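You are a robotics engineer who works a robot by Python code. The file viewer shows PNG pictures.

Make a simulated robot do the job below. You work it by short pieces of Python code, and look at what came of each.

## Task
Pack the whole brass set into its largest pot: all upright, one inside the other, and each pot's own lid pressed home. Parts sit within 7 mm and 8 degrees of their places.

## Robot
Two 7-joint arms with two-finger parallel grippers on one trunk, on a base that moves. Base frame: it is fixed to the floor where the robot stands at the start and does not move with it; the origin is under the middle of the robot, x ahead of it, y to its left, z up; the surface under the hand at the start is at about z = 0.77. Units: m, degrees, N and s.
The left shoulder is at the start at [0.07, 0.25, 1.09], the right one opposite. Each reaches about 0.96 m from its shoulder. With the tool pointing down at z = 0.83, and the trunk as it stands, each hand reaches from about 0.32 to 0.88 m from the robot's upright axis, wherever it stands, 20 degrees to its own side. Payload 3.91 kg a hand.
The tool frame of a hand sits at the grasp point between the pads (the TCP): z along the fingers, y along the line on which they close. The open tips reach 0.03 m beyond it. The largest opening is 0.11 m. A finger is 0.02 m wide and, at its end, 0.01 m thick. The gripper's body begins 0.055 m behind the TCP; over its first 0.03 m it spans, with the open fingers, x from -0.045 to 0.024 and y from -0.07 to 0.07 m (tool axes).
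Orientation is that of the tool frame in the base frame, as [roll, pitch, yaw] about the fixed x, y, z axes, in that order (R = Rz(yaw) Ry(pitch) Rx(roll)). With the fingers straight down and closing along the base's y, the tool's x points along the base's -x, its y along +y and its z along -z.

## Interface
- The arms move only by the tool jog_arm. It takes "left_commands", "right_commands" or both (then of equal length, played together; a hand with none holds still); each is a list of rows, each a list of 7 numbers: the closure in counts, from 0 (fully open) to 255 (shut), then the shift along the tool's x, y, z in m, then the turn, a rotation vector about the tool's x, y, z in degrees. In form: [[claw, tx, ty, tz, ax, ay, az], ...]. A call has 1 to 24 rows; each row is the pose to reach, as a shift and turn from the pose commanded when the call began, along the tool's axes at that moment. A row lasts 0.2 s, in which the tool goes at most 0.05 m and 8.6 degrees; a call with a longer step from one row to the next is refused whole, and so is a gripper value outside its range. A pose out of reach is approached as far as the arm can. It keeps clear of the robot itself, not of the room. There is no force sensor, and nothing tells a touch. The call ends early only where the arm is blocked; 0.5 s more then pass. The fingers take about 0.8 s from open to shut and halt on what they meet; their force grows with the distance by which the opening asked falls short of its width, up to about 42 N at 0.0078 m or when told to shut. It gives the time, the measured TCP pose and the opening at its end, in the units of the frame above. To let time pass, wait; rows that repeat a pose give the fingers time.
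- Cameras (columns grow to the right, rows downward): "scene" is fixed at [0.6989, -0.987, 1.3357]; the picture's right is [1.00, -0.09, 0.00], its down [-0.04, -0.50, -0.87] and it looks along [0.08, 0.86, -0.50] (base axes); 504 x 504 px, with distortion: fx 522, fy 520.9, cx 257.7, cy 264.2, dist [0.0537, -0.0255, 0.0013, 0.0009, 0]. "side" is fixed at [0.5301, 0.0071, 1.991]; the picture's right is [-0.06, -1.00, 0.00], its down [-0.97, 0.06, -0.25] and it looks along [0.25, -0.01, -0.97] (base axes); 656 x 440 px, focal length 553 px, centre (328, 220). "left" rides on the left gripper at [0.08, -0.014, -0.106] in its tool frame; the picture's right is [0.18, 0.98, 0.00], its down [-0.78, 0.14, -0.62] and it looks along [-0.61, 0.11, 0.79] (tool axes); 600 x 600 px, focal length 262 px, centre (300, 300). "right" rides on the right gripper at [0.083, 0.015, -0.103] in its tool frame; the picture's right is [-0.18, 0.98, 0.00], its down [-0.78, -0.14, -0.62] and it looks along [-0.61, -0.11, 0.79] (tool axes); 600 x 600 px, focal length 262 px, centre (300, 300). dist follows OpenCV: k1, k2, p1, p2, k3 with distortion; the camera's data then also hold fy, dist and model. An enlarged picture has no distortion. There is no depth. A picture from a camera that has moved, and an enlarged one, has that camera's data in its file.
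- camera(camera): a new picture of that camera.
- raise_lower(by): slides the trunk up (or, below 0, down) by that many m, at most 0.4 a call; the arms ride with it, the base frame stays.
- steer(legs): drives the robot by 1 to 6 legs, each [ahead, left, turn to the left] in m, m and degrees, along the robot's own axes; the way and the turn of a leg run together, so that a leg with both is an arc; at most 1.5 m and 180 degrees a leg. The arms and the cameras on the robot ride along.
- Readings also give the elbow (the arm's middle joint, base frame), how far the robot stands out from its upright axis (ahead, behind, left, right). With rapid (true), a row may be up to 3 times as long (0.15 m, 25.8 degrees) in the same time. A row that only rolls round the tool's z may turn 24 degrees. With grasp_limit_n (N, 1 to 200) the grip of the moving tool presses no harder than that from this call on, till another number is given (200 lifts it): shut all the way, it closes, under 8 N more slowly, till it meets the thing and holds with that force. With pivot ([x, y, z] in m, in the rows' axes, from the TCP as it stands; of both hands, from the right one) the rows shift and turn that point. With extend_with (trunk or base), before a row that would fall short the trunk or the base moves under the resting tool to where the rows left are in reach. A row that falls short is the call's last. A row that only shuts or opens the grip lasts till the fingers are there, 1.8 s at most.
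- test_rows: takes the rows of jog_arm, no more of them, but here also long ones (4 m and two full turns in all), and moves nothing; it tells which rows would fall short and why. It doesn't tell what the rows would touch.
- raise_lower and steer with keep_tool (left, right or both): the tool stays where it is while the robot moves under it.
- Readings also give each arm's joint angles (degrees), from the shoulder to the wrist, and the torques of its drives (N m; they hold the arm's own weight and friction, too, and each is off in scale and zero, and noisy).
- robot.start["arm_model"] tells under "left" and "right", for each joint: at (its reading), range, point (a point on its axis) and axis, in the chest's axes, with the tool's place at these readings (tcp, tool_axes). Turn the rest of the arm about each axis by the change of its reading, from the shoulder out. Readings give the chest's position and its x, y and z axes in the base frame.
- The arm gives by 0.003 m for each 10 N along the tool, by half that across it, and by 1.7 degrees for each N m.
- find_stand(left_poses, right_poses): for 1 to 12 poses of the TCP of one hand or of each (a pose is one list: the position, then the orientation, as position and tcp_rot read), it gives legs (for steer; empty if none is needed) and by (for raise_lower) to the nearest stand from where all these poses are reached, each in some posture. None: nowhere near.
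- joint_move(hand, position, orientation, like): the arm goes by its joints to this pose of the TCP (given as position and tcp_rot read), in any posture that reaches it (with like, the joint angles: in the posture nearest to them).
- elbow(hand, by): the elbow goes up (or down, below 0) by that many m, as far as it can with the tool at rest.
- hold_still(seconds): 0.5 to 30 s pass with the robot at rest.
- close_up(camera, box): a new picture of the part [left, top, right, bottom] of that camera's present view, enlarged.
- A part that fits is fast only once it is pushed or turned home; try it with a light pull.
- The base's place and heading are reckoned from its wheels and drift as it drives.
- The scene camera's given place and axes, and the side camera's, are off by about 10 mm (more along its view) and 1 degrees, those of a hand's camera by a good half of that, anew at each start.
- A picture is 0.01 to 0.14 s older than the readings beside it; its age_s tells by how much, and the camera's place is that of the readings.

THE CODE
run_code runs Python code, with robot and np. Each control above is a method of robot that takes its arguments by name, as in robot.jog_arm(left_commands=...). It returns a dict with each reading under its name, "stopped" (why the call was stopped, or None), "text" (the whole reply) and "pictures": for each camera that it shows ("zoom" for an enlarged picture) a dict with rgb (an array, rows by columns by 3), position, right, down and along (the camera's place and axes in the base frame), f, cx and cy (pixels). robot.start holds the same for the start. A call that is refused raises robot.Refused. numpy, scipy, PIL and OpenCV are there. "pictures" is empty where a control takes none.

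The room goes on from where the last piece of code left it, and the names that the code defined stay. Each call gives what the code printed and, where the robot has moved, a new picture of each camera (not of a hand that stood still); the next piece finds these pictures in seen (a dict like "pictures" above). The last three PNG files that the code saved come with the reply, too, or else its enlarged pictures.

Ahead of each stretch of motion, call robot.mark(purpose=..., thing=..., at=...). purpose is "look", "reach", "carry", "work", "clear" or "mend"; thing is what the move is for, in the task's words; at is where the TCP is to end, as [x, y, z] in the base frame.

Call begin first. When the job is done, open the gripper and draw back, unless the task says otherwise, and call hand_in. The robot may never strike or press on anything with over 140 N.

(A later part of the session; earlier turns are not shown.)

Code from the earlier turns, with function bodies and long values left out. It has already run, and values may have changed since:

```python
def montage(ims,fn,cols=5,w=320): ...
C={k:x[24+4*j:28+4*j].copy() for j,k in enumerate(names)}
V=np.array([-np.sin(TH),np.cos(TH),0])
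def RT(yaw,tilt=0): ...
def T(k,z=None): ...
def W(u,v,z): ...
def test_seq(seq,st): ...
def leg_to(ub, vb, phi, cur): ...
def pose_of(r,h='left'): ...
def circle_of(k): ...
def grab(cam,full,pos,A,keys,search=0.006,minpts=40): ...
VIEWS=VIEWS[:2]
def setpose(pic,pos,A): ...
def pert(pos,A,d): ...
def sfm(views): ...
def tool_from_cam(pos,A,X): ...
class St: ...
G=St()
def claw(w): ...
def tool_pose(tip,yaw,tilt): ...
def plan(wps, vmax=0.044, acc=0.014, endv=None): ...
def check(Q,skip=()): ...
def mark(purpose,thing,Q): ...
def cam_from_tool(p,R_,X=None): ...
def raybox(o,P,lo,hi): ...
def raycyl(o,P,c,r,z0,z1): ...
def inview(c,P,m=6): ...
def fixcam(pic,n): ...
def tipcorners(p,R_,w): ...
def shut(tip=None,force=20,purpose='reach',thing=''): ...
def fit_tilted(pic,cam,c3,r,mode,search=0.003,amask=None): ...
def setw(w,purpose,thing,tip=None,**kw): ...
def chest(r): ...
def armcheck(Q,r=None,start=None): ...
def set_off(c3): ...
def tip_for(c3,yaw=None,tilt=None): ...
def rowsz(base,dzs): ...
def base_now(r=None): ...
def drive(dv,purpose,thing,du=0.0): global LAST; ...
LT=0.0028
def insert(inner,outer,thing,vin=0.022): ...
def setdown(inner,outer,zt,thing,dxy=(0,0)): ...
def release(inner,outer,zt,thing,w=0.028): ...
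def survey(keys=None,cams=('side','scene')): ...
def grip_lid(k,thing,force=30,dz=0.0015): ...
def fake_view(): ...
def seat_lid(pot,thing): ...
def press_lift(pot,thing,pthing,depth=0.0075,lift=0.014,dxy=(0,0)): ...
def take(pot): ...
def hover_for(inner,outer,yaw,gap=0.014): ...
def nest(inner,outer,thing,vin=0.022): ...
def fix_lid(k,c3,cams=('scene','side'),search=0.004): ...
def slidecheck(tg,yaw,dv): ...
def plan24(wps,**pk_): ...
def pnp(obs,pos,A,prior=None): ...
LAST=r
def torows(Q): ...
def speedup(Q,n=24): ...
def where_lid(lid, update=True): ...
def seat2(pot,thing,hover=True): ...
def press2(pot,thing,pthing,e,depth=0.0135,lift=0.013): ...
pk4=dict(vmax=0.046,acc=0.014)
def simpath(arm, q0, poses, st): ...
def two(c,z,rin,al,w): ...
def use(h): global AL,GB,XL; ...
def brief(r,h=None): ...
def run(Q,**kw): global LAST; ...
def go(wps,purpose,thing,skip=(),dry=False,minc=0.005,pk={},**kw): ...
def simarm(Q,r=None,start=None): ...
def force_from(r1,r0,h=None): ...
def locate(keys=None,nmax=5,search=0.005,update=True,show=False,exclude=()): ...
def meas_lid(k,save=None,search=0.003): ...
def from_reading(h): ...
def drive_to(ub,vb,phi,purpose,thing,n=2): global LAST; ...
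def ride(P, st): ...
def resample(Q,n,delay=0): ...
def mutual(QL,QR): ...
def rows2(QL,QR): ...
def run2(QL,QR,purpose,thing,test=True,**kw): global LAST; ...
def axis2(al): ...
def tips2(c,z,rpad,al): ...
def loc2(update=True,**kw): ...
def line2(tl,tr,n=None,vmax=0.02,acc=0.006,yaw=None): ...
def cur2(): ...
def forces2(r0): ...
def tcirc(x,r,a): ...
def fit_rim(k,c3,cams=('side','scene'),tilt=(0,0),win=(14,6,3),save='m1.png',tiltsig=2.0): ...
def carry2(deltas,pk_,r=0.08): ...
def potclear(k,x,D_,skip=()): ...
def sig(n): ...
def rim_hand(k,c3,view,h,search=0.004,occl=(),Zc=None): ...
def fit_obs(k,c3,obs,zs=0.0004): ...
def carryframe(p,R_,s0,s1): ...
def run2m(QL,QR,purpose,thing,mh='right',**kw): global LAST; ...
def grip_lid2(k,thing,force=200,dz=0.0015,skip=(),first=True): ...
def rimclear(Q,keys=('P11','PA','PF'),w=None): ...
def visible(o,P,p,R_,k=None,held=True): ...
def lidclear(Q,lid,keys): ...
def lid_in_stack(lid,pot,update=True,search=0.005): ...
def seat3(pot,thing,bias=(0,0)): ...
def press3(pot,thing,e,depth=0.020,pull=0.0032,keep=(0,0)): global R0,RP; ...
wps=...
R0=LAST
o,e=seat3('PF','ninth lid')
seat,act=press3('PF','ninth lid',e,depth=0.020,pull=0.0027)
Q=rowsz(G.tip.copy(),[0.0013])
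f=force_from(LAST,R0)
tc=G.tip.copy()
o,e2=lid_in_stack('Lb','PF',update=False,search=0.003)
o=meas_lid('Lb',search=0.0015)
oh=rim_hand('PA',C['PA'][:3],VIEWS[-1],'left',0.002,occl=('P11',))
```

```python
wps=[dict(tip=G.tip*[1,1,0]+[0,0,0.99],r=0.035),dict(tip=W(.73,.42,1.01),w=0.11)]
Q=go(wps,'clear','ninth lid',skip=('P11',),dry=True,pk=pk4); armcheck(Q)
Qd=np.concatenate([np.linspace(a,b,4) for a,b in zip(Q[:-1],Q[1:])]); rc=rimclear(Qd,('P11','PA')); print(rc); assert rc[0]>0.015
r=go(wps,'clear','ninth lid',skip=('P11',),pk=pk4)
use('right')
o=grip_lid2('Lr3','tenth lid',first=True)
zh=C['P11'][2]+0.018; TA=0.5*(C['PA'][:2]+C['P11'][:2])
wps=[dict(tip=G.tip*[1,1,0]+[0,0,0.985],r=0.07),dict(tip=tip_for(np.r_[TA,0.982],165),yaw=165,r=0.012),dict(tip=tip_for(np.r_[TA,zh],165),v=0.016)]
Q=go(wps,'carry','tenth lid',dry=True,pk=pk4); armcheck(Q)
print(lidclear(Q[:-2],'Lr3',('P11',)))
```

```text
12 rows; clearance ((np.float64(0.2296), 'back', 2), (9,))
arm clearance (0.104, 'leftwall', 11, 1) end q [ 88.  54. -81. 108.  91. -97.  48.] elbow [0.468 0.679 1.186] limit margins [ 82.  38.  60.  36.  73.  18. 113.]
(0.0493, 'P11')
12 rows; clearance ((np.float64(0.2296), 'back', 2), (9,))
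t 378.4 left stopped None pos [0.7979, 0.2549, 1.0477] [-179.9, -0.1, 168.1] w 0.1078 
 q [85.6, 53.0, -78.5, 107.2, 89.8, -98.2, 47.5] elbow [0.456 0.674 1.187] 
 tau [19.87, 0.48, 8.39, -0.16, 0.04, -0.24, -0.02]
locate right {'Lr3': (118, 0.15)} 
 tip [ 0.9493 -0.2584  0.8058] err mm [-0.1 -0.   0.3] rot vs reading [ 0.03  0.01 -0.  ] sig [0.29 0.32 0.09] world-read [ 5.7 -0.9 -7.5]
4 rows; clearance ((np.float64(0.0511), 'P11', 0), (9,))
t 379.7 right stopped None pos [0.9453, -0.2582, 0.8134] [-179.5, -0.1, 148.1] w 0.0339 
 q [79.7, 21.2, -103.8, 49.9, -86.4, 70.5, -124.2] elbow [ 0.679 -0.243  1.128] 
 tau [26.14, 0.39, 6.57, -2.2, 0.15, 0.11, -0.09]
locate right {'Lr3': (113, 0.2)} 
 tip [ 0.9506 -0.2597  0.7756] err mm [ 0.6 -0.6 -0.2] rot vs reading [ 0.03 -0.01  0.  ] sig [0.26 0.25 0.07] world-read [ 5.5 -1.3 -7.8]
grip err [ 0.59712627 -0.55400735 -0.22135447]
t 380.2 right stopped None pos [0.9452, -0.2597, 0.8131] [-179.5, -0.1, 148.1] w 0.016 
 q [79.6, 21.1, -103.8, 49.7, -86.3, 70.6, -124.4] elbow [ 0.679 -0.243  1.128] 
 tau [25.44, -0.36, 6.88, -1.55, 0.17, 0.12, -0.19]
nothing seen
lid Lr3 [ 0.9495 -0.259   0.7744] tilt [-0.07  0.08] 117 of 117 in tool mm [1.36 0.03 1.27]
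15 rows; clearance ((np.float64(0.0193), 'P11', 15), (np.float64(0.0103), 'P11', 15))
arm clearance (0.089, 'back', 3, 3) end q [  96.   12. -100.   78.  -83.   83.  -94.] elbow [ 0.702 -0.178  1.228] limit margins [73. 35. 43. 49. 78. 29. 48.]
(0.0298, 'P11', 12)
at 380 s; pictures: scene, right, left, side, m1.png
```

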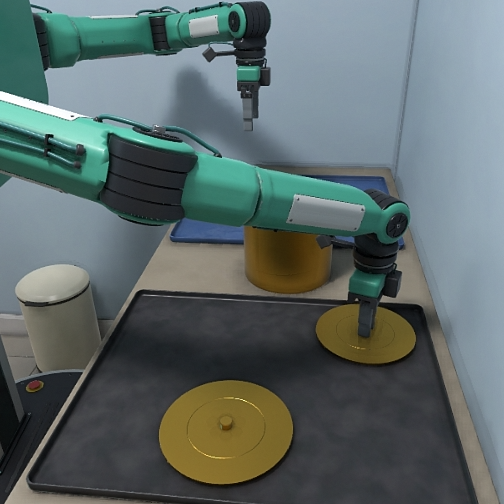

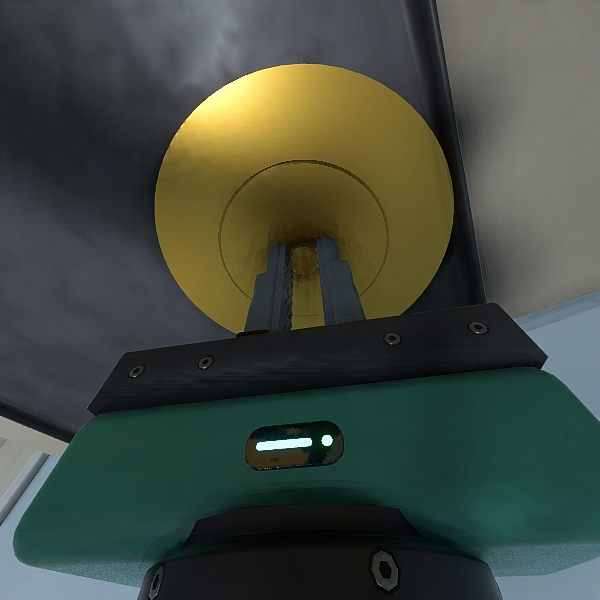

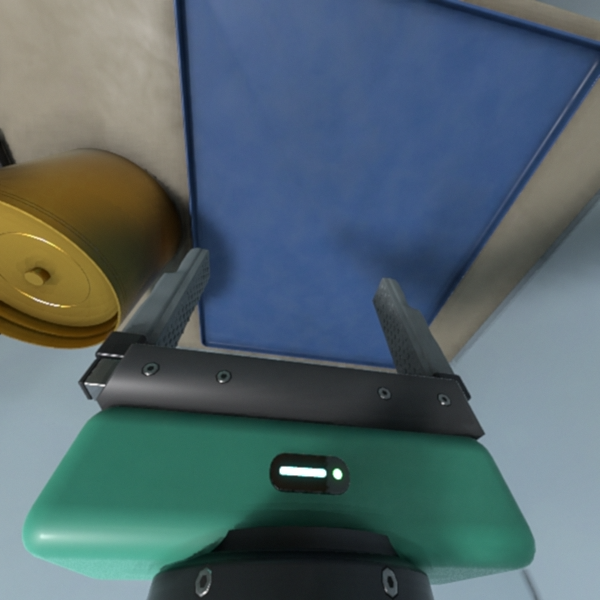

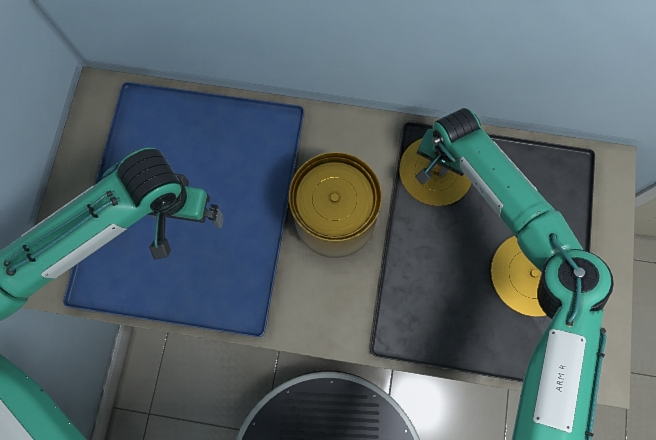

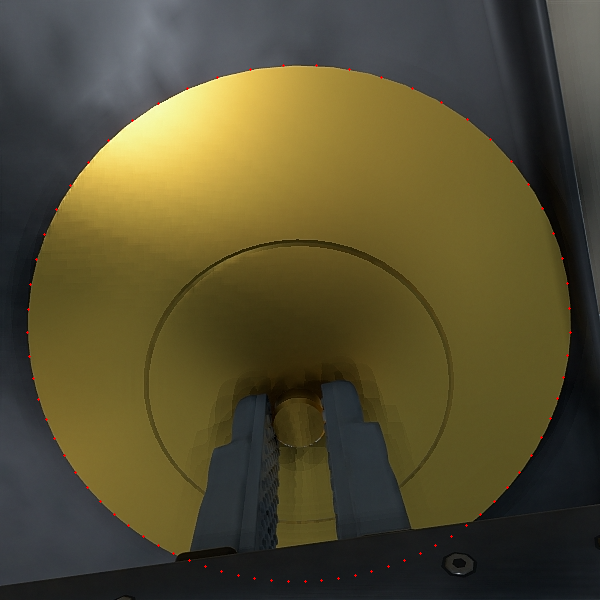

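```python
r=go(wps,'carry','tenth lid',pk=pk4)
o,e=lid_in_stack('Lr3','PA')
cf=fix_lid('Lr3',o[0],search=0.003); montage(G.fixims,'m2.png',cols=2,w=700)
print('lid-P11',(o[0]-C['P11'][:3])*1000)
```

```text
15 rows; clearance ((np.float64(0.0193), 'P11', 15), (np.float64(0.0103), 'P11', 15))
t 384.2 right stopped None pos [0.8476, -0.0174, 1.0037] [-179.8, 0.1, 153.2] w 0.016 
 q [95.8, 12.7, -99.6, 79.1, -83.1, 83.0, -93.4] elbow [ 0.696 -0.179  1.238] 
 tau [24.42, -0.55, 10.45, -2.06, 0.28, 0.15, -0.16]
locate right {'P11': (36, 0.31), 'Lbig': (87, 0.15)} 
 tip [ 0.852  -0.0171  0.9654] err mm [-0.7  0.5  1.2] rot vs reading [-0.02  0.05  0.28] sig [0.14 0.27 0.29] world-read [ 4.5  0.4 -8.3]
lid Lr3 [ 0.8509 -0.0165  0.9641] tilt [-0.18 -0.06] 102 of 118 in tool mm [1.32 0.06 1.27]
lid - seat mm [-1.94 -0.28 31.35]
fixed cams lid [ 0.851  -0.0164  0.9651] minus expected mm [0.1 0.  0.9] [('scene', 83), ('side', 102)]
lid-P11 [ 0.57632503  1.28756103 19.19878232]
at 384 s; pictures: scene, right, side, m1.png, m0.png, m2.png
```

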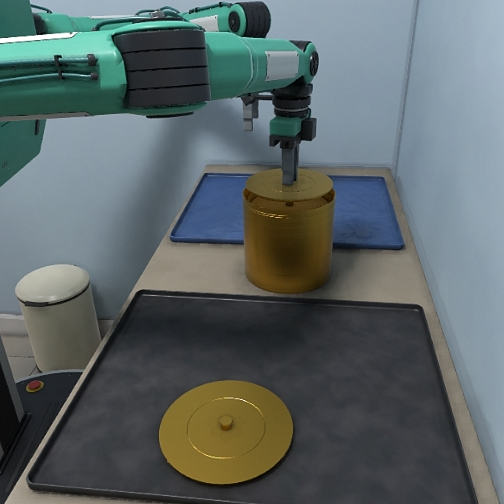

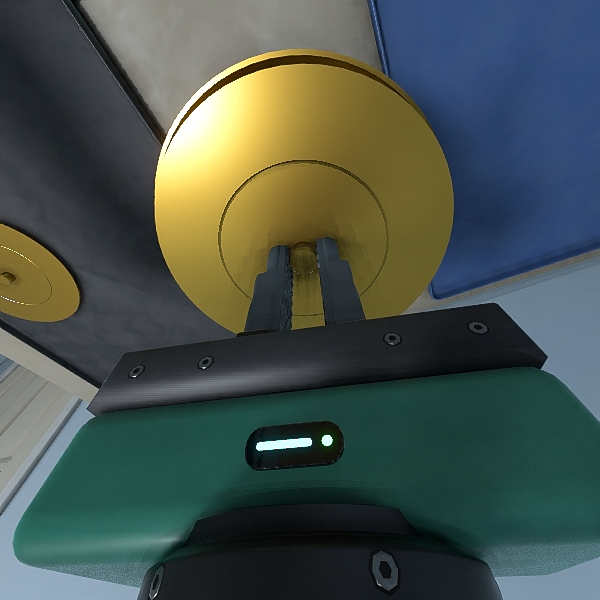

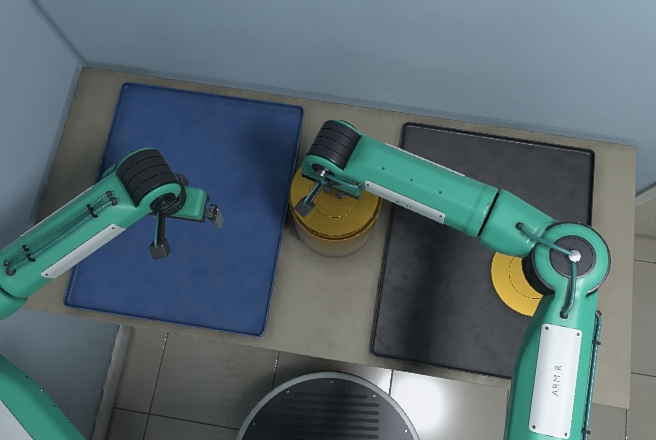

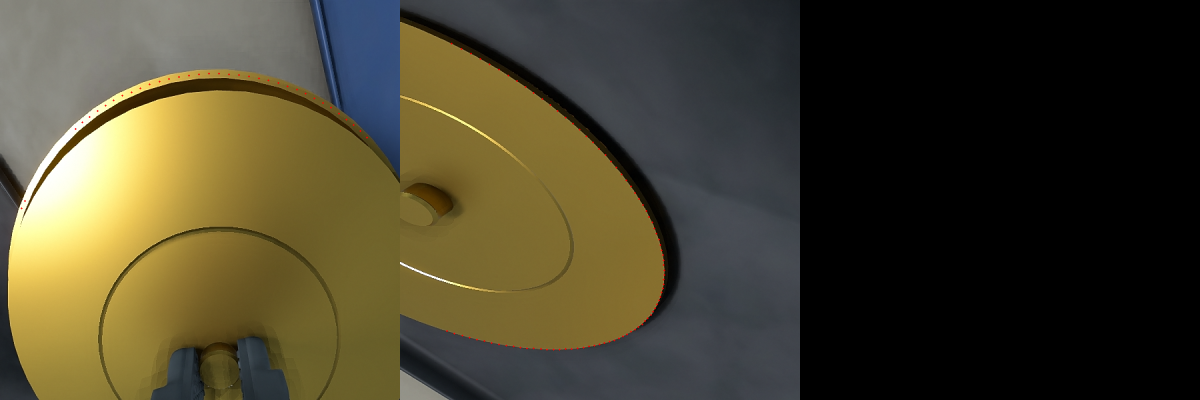

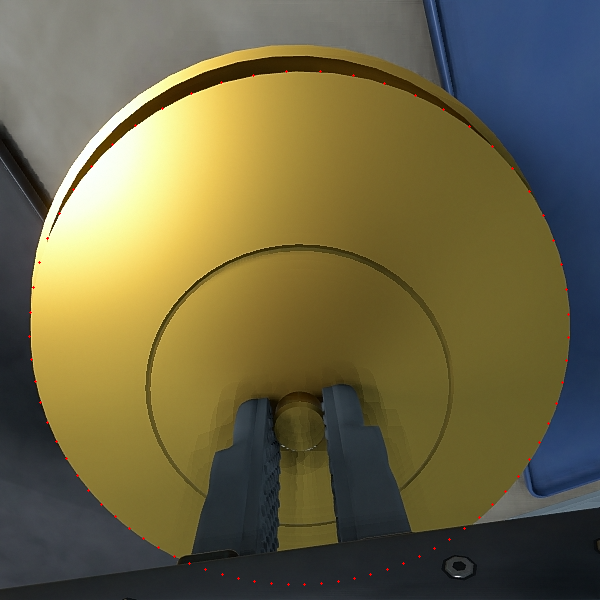

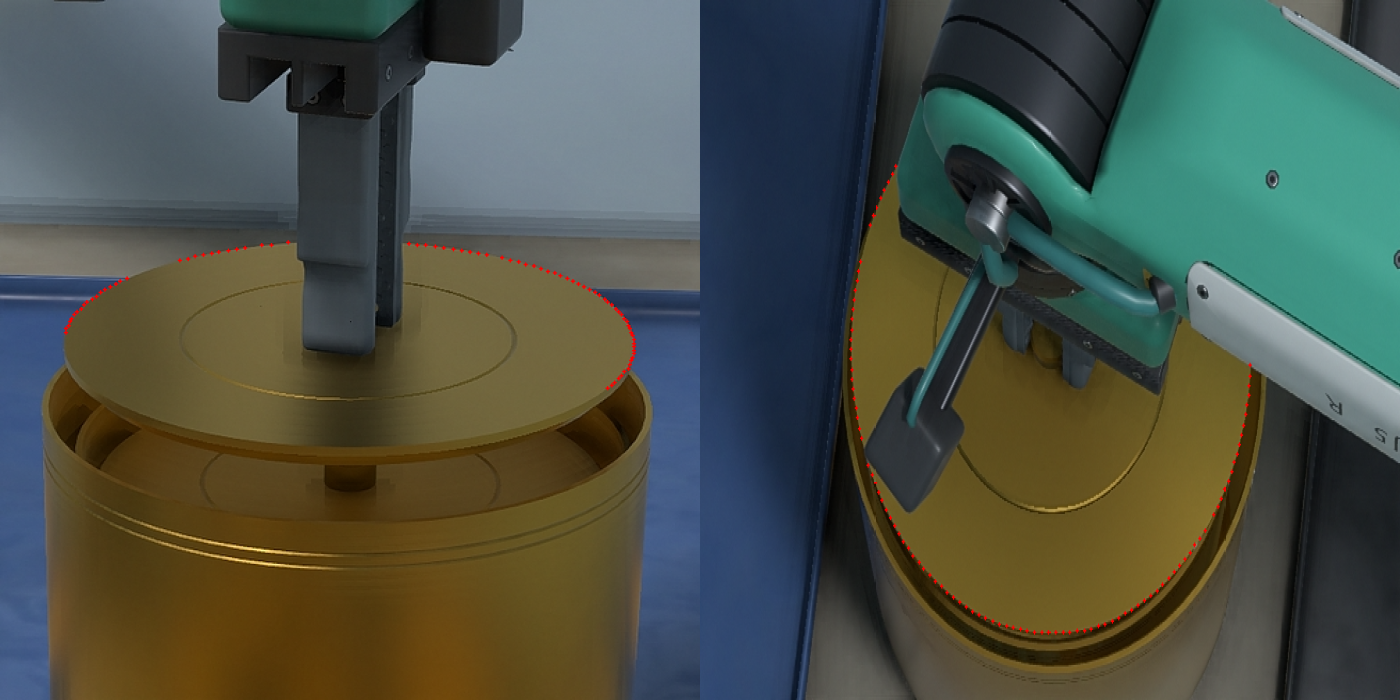

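```python
set_off(o[0]); R0=LAST
o,e=seat3('PA','tenth lid',bias=(-0.0006,-0.0005)); print(force_from(LAST,R0))
cf=fix_lid('Lr3',o[0],search=0.002); print('lid-P11',(o[0]-C['P11'][:3])*1000)
```

```text
5 rows; clearance ((np.float64(0.2274), 'back', 5), (np.float64(0.199), 'back', 5))
t 385.6 right stopped None pos [0.8486, -0.0174, 0.9728] [-179.7, 0.1, 153.2] w 0.016 
 q [93.4, 12.5, -100.8, 78.5, -84.9, 81.0, -93.5] elbow [ 0.696 -0.176  1.223] 
 tau [23.21, -0.91, 8.9, -2.82, 0.25, 0.4, -0.09]
locate right {'P11': (95, 0.2), 'Lbig': (73, 0.16)} 
 tip [ 0.8535 -0.0178  0.9354] err mm [ 0.1 -0.5  0.8] rot vs reading [0.05 0.   0.27] sig [0.06 0.1  0.05] world-read [ 4.9 -0.3 -7.4]
lid Lr3 [ 0.8523 -0.0173  0.9341] tilt [-0.19  0.15] 114 of 118 in tool mm [ 1.35 -0.01  1.29]
lid - seat mm [-0.58 -1.07  1.29]
[ 0.3 -1.  -2.9]
fixed cams lid [ 0.8524 -0.0174  0.9344] minus expected mm [ 0.1 -0.1  0.3] [('scene', 41), ('side', 103)]
lid-P11 [  1.94060639   0.50282115 -10.8579531 ]
at 386 s; pictures: scene, right, side, m1.png, m0.png
```

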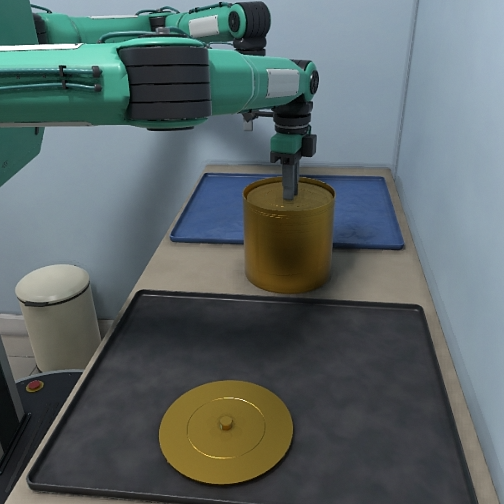

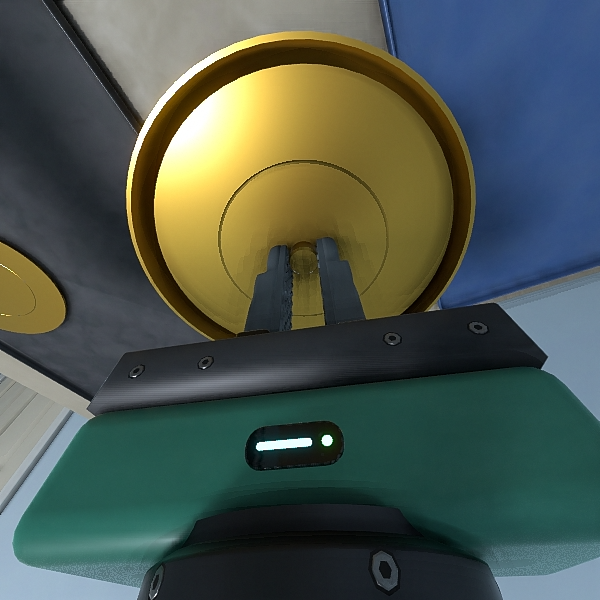

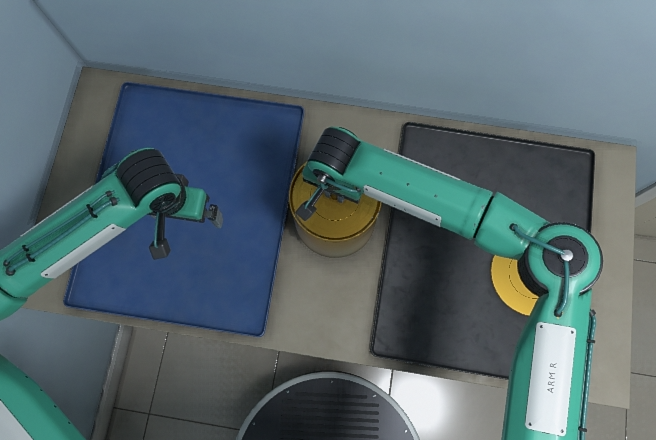

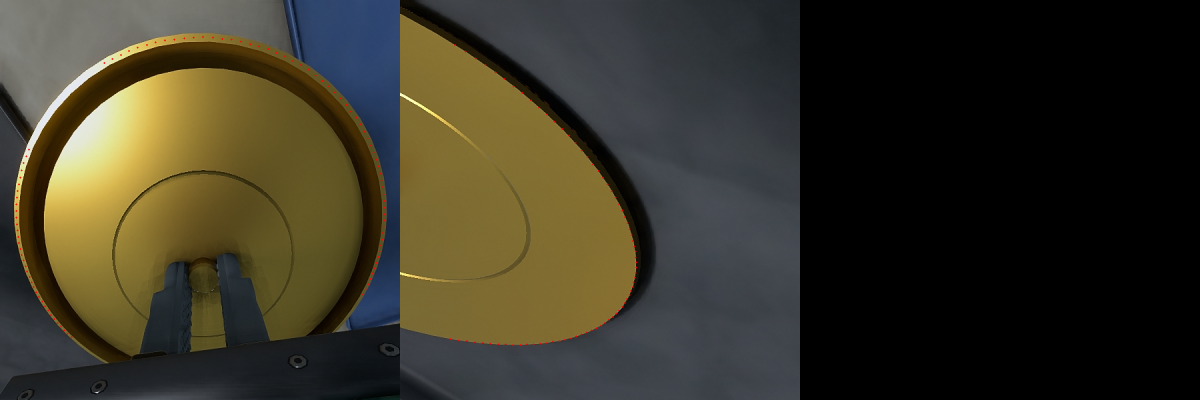

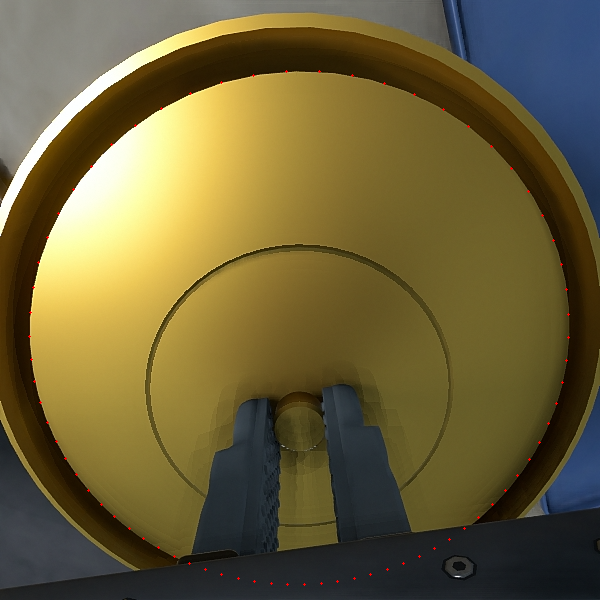

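```python
set_off(o[0]); seat,act=press3('PA','tenth lid',e,depth=0.0205,pull=0.003,keep=(-0.0003,-0.0002))
```

```text
t 386.5 right stopped None pos [0.8485, -0.0165, 0.9691] [180.0, 0.5, 153.2] w 0.016 
 q [92.8, 12.1, -100.8, 77.6, -85.5, 80.5, -93.8] elbow [ 0.698 -0.178  1.22 ] 
 tau [2.28, -3.47, -4.01, -0.12, 0.46, -0.49, -0.18]
PRESS force [  0.    4.2 -37.7]
locate right {'P11': (95, 0.24), 'Lbig': (71, 0.17)} 
 tip [ 0.8541 -0.0167  0.933 ] err mm [ 0.3  0.3 -0.1] rot vs reading [ 0.2  -0.02  0.18] sig [0.06 0.1  0.05] world-read [ 5.3 -0.2 -6.1]
lid Lr3 [ 0.8529 -0.0162  0.9325] tilt [-0.09 -0.05] 112 of 118 in tool mm [ 1.29 -0.05  0.5 ]
lid - seat mm [ 0.06  0.01 -0.31]
t 387.6 right stopped None pos [0.8487, -0.0166, 0.9692] [180.0, 0.0, 153.2] w 0.016 
 q [94.5, 12.4, -101.8, 78.6, -83.8, 80.2, -93.5] elbow [ 0.698 -0.178  1.222] 
 tau [27.15, -0.39, 11.5, -3.78, -0.13, 0.23, -0.19]
PULL force [1.8 0.3 6.5]
locate right {'P11': (95, 0.27), 'Lbig': (71, 0.16)} 
 tip [ 0.8541 -0.0167  0.933 ] err mm [ 0.4  0.2 -0.3] rot vs reading [ 0.01 -0.05  0.25] sig [0.06 0.1  0.05] world-read [ 5.4 -0.2 -6.2]
lid Lr3 [ 0.853  -0.0162  0.9325] tilt [-0.07 -0.04] 117 of 118 in tool mm [ 1.27 -0.01  0.46]
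lid - seat mm [ 0.14  0.   -0.27]
at 388 s; pictures: scene, side, m1.png, m0.png
```

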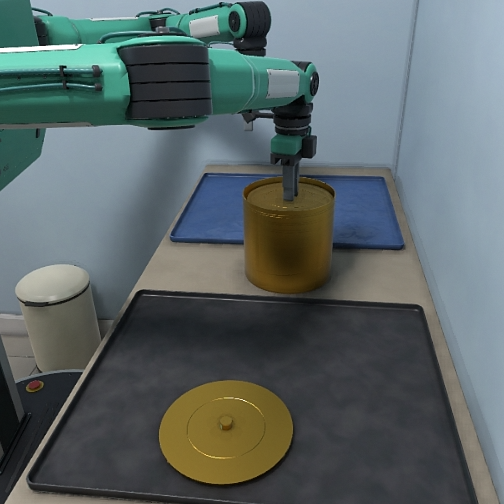

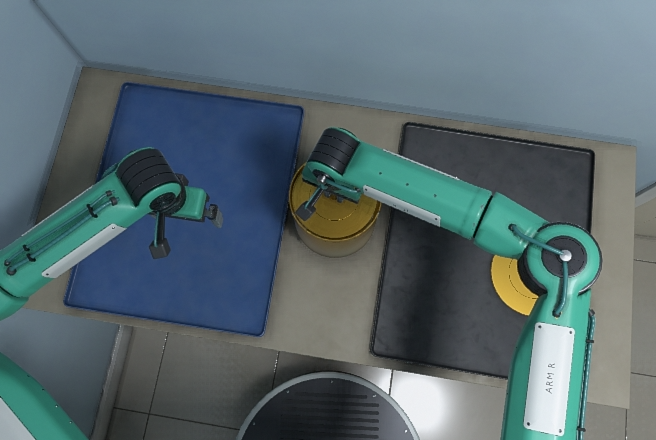

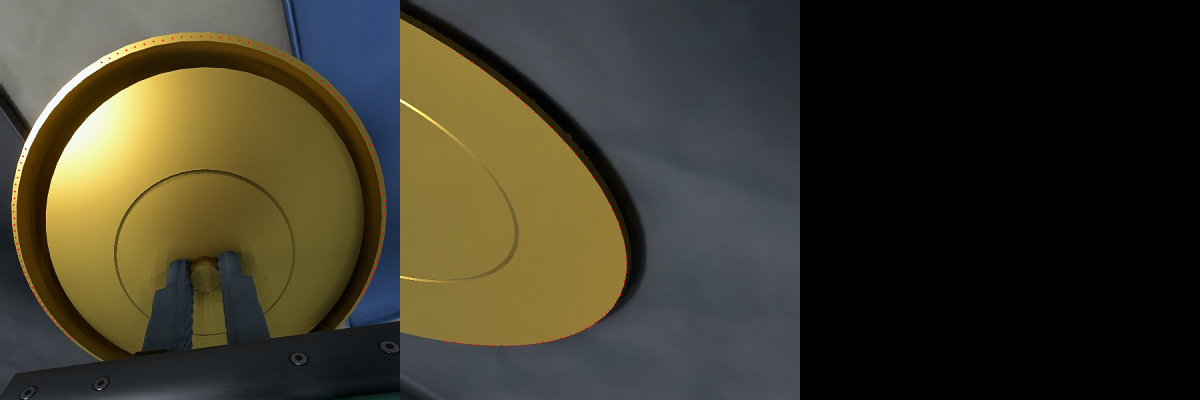

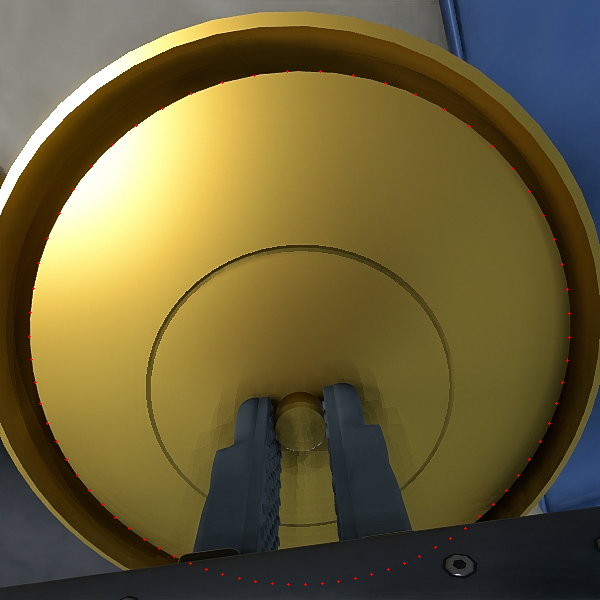

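```python
r=setw(0.034,'clear','tenth lid'); G.held=None; G.tip=act+[0,0,0.003]; G.static.remove('PA')
locate(update=True,search=0.003); set_off(T('PA',C['PA'][2]+LT)); o=meas_lid('Lr3',search=0.0015); print('final',(o[0]-T('PA',C['PA'][2]+LT))*1000); C['Lr3'][:3]=o[0]
wps=[dict(tip=G.tip*[1,1,0]+[0,0,0.978],r=0.018),dict(tip=T('Lbig',0.95)+0.04*V,yaw=160,r=0.16),dict(tip=T('Lbig',0.83),r=0.02),dict(tip=T('Lbig',C['Lbig'][2]+0.028))]
Q=go(wps,'reach','largest lid',skip=('P11',),dry=True,pk=pk4); armcheck(Q)
Qd=np.concatenate([np.linspace(a,b,4) for a,b in zip(Q[:-1],Q[1:])]); rc=rimclear(Qd,('P11',)); print(rc); assert rc[0]>0.015
print(robot.test_rows(right_commands=torows(Q))['text'])
print(LAST['stands out'])
```

```text
t 388.3 right stopped None pos [0.8498, -0.0159, 0.9723] [-179.9, -0.1, 153.2] w 0.0343 
 q [94.6, 12.3, -101.7, 78.3, -83.6, 80.4, -93.7] elbow [ 0.692 -0.178  1.222] 
 tau [23.35, -1.07, 9.82, -2.89, 0.24, 0.08, -0.21]
locate right {'P11': (93, 0.22), 'Lbig': (73, 0.16)} 
 tip [ 0.8546 -0.0169  0.9355] err mm [ 0.8  0.1 -0.8] rot vs reading [ 0.04 -0.16  0.24] sig [0.06 0.11 0.05] world-read [ 4.8 -1.  -6.8]
lid Lr3 [ 0.8529 -0.0162  0.9325] tilt [-0.1  -0.06] 112 of 117 in tool mm [ 1.78 -0.15  2.98]
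final [ 0.08008129 -0.00756357 -0.24286957]
18 rows; clearance ((np.float64(0.2263), 'back', 0), (9,))
arm clearance (0.17, 'P11', 0, 3) end q [  88.   68. -113.  101.  -96.   66. -119.] elbow [ 0.507 -0.497  1.175] limit margins [70. 35. 34. 36. 68. 32. 53.]
(0.0255, 'P11')
every row is in reach
[0.693, 0.29, 0.637, 0.391]
at 388 s; pictures: scene, right, side, 1170_zoom.png, 1171_zoom.png, 1172_zoom.png
```

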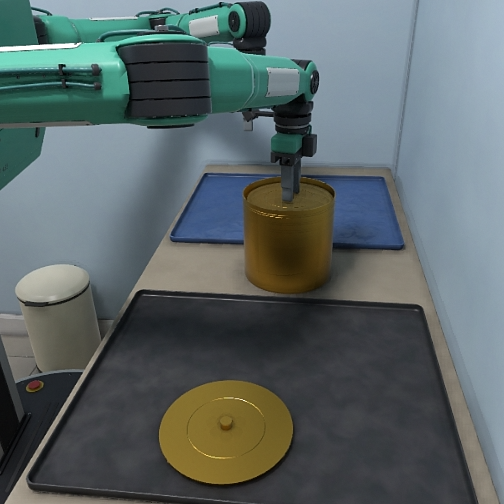

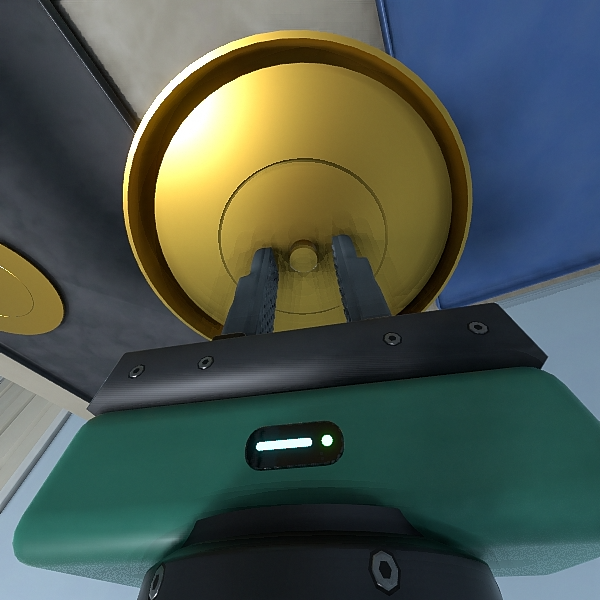

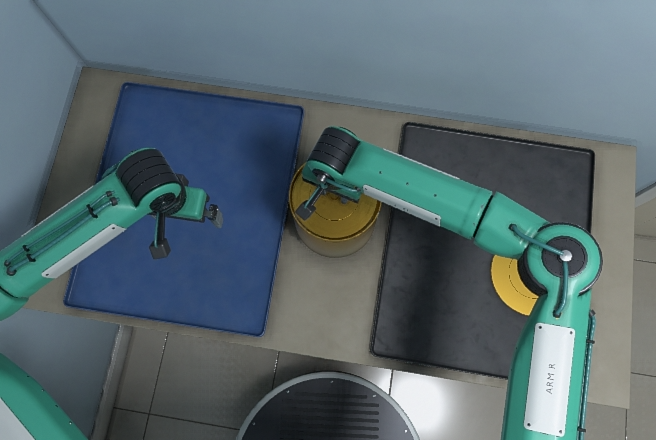

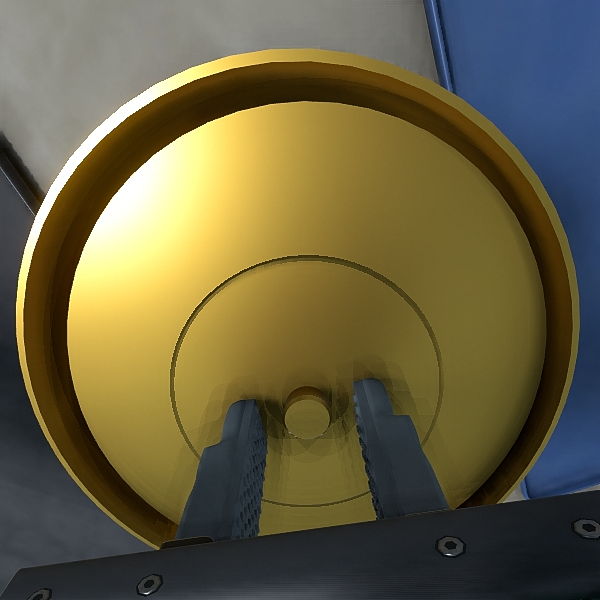

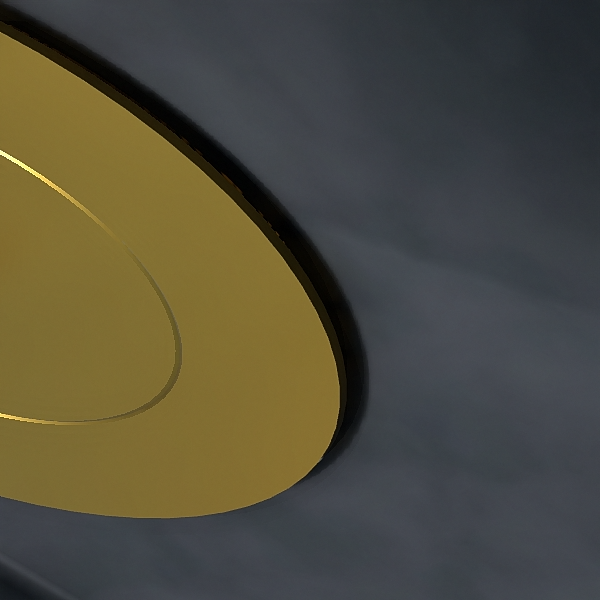

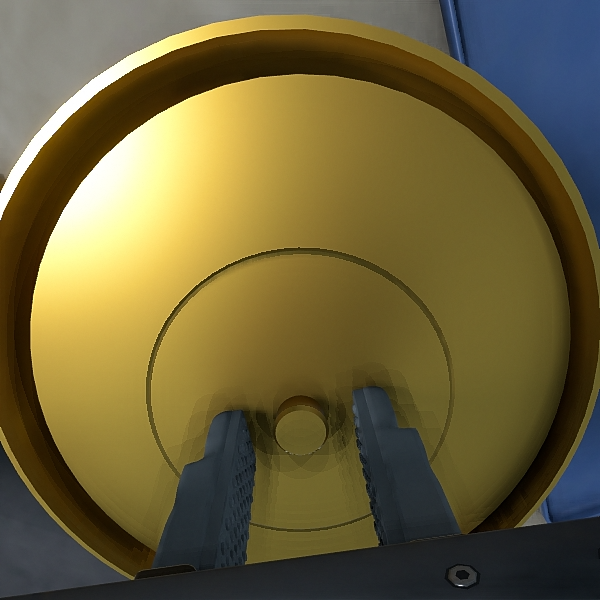

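```python
r=go(wps,'reach','largest lid',skip=('P11',),pk=pk4)
locate(search=0.007)
o=grip_lid2('Lbig','largest lid',first=False)
zh=C['P11'][2]+LT+0.019
wps=[dict(tip=G.tip*[1,1,0]+[0,0,0.99]+0.03*V,r=0.17),dict(tip=tip_for(T('P11',0.984),165),yaw=165,r=0.012),dict(tip=tip_for(T('P11',zh),165),v=0.016)]
Q=go(wps,'carry','largest lid',dry=True,pk=pk4); armcheck(Q)
print(lidclear(Q[:-2],'Lbig',('P11',)))
```

```text
18 rows; clearance ((np.float64(0.2263), 'back', 0), (9,))
t 392.7 right stopped None pos [0.6928, -0.4511, 0.8408] [-179.8, 0.2, 148.2] w 0.0343 
 q [85.6, 68.5, -109.7, 101.6, -97.1, 67.1, -118.9] elbow [ 0.503 -0.503  1.18 ] 
 tau [14.27, -0.25, 8.62, 0.02, 0.13, 0.09, -0.15]
locate right {'Lbig': (120, 0.33)} 
 tip [ 0.6963 -0.4515  0.8033] err mm [ 0.3 -2.4  1.1] rot vs reading [-0.01  0.04 -0.  ] sig [0.34 0.34 0.11] world-read [ 3.4 -0.3 -7.5]
3 rows; clearance ((np.float64(0.289), 'back', 0), (9,))
t 393.8 right stopped None pos [0.6931, -0.449, 0.8139] [-179.8, 0.2, 148.2] w 0.0343 
 q [82.8, 67.1, -110.2, 100.1, -98.4, 64.2, -118.3] elbow [ 0.509 -0.499  1.171] 
 tau [13.81, 0.91, 8.27, -0.67, 0.1, 0.05, -0.05]
locate right {'Lbig': (109, 0.36)} 
 tip [ 0.6954 -0.4488  0.7762] err mm [-0.6  0.3  0.5] rot vs reading [ 0.06  0.04 -0.  ] sig [0.27 0.39 0.1 ] world-read [ 2.2  0.3 -7.7]
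grip err [-0.5671569   0.2632816   0.45393096]
t 394.3 right stopped None pos [0.693, -0.4493, 0.8137] [-179.8, 0.1, 148.2] w 0.0162 
 q [82.8, 67.1, -110.2, 100.0, -98.4, 64.2, -118.4] elbow [ 0.509 -0.499  1.171] 
 tau [13.64, 1.49, 9.37, 0.28, 0.15, 0.04, -0.14]
nothing seen
lid Lbig [ 0.6957 -0.4491  0.7744] tilt [-0.27  0.13] 111 of 115 in tool mm [-0.44 -0.    1.78]
17 rows; clearance ((np.float64(0.0236), 'P11', 17), (np.float64(0.0146), 'P11', 17))
arm clearance (0.194, 'P11', 16, 3) end q [ 95.  13. -98.  79. -84.  84. -93.] elbow [ 0.703 -0.182  1.223] limit margins [70. 36. 37. 35. 66. 29. 54.]
(0.0321, 'P11', 14)
at 394 s; pictures: scene, right, side, m1.png
```

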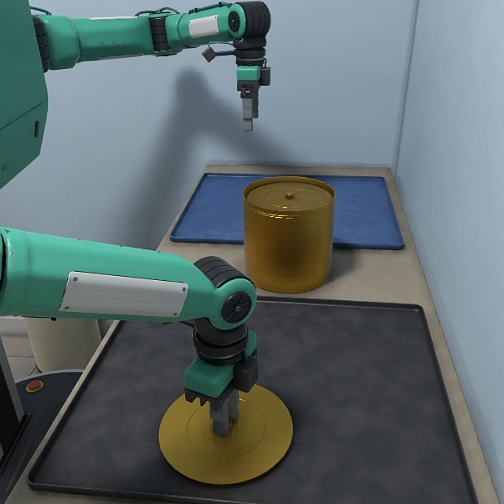

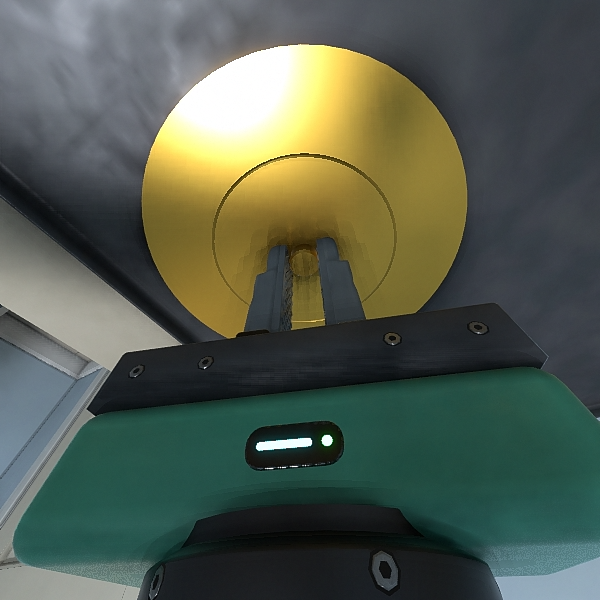

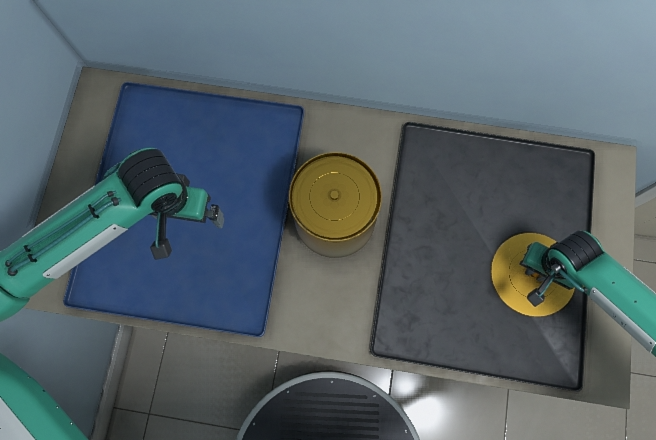

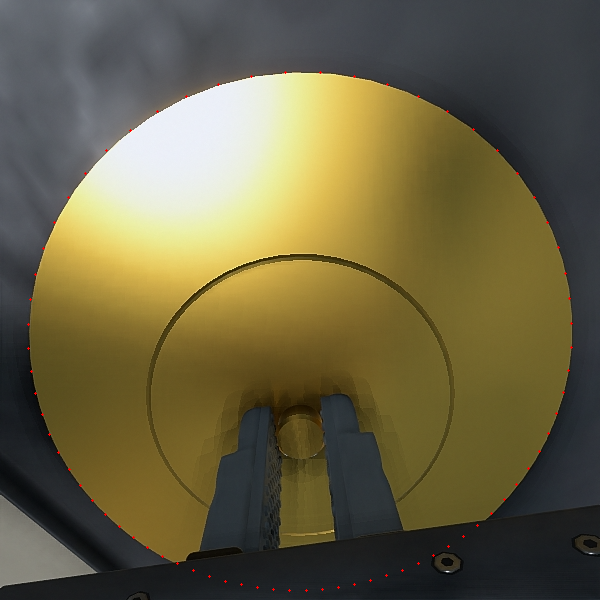

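```python
xP,bP=fit_rim('P11',C['P11'][:3],win=(4,3),tiltsig=0.1,save=None); print('P11 fixed - map',(xP[:3]-C['P11'][:3])*1000)
r=go(wps,'carry','largest lid',pk=pk4)
c=where_lid('Lbig'); print('hover',(c-T('P11',C['P11'][2]+LT))*1000)
montage(G.fixims,'m1.png',cols=2,w=700)
```

```text
rim P11 [ 0.8505 -0.0178  0.9445] tilt [-0.05  0.37] bottom [ 0.8507 -0.0189  0.7629] [('side', 240), ('scene', 171)]
P11 fixed - map [ 0.22102232 -0.02695886 -0.4266107 ]
17 rows; clearance ((np.float64(0.0236), 'P11', 17), (np.float64(0.0146), 'P11', 17))
t 398.2 right stopped None pos [0.8469, -0.0124, 1.0047] [-179.9, -0.3, 152.8] w 0.0161 
 q [96.1, 12.6, -99.7, 79.0, -82.4, 82.9, -93.0] elbow [ 0.696 -0.182  1.241] 
 tau [24.49, -0.49, 9.83, -2.54, 0.17, 0.05, -0.16]
nothing seen
lid Lbig [ 0.8504 -0.0179  0.9667] tilt [ 0.23 -0.26] 109 of 114 in tool mm [-0.56 -0.05  1.78]
fixed cams lid [ 0.8514 -0.015   0.9664] minus expected mm [ 1.   2.9 -0.4] [('scene', 56), ('side', 111)]
hover [ 1.09703093  2.75171701 18.62330372]
at 398 s; pictures: scene, right, side, m1.png
```

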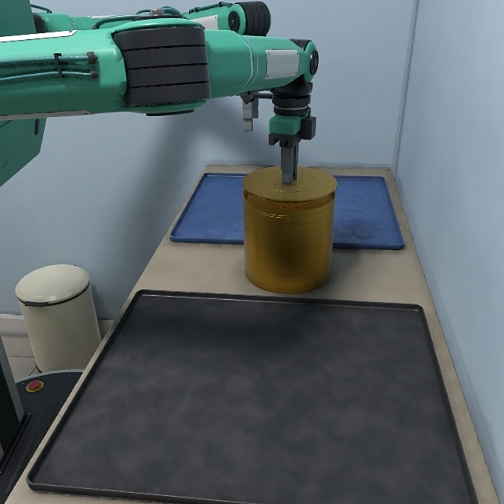

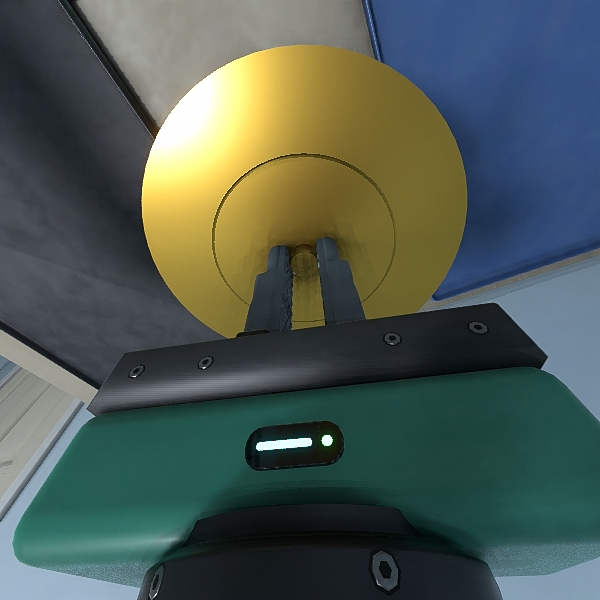

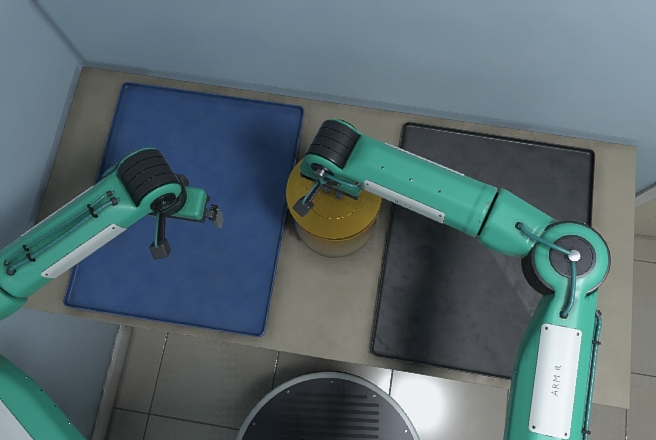

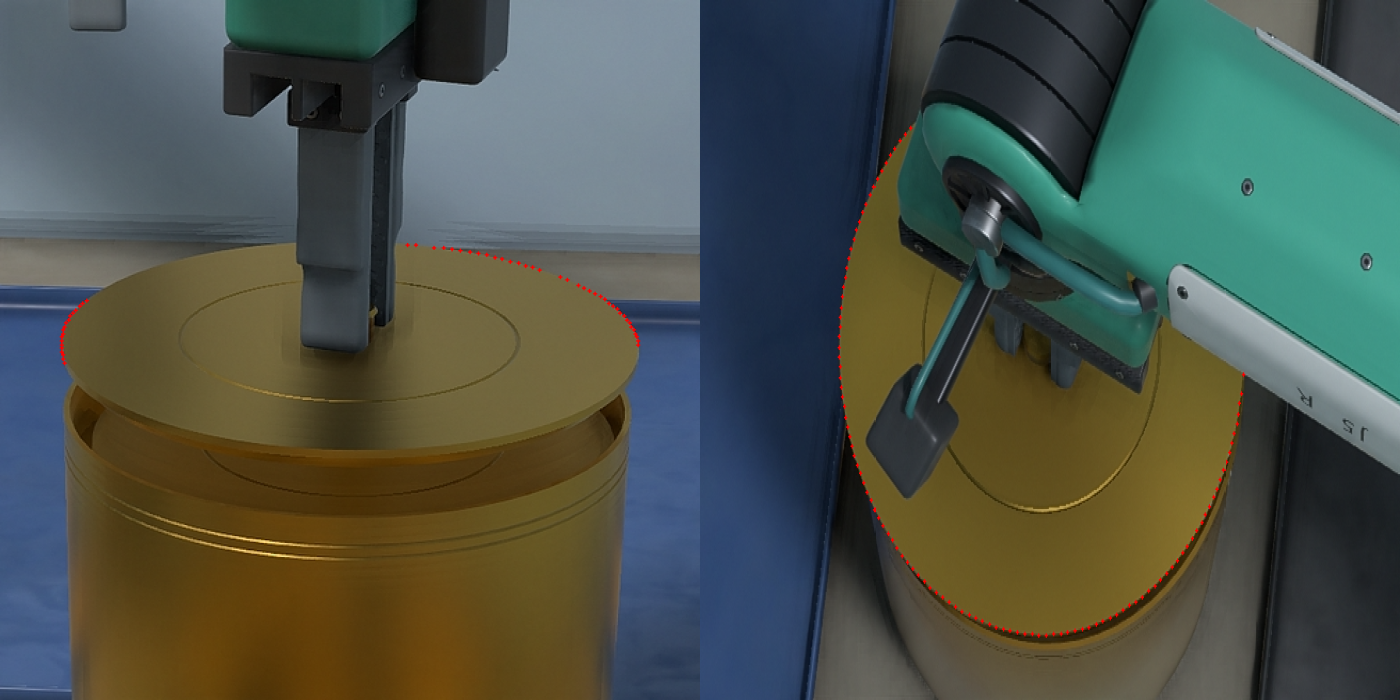

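```python
R0=LAST; e=seat2('P11','largest lid',hover=False) if False else None
zt=C['P11'][2]+LT
r=go([dict(tip=tip_for(T('P11',zt+0.010)),r=0.002,v=0.008),dict(tip=tip_for(T('P11',zt+0.0005)),v=0.006)],'carry','largest lid',skip=('P11',))
c=where_lid('Lbig',update=False); e=c-T('P11',zt); print('seat',e*1000,force_from(LAST,R0))
montage(G.fixims,'m1.png',cols=2,w=700)
```

```text
3 rows; clearance ((np.float64(0.2303), 'back', 0), (np.float64(0.1945), 'back', 0))
t 399.1 right stopped None pos [0.8447, -0.017, 0.9856] [-179.9, -0.3, 152.8] w 0.0161 
 q [94.8, 12.9, -100.5, 79.5, -83.6, 81.6, -92.7] elbow [ 0.694 -0.183  1.233] 
 tau [23.41, -0.43, 9.58, -1.38, 0.49, 0.07, -0.19]
nothing seen
lid Lbig [ 0.8503 -0.0178  0.9482] tilt [ 0.1 -0.2] 113 of 114 in tool mm [-0.54 -0.06  1.78]
fixed cams lid [ 0.8495 -0.0175  0.9484] minus expected mm [-0.8  0.3  0.2] [('scene', 79), ('side', 113)]
seat [-0.86136206  0.29178225  0.67477795] [-1.7  0.1 -1. ]
at 399 s; pictures: scene, right, side, m1.png
```

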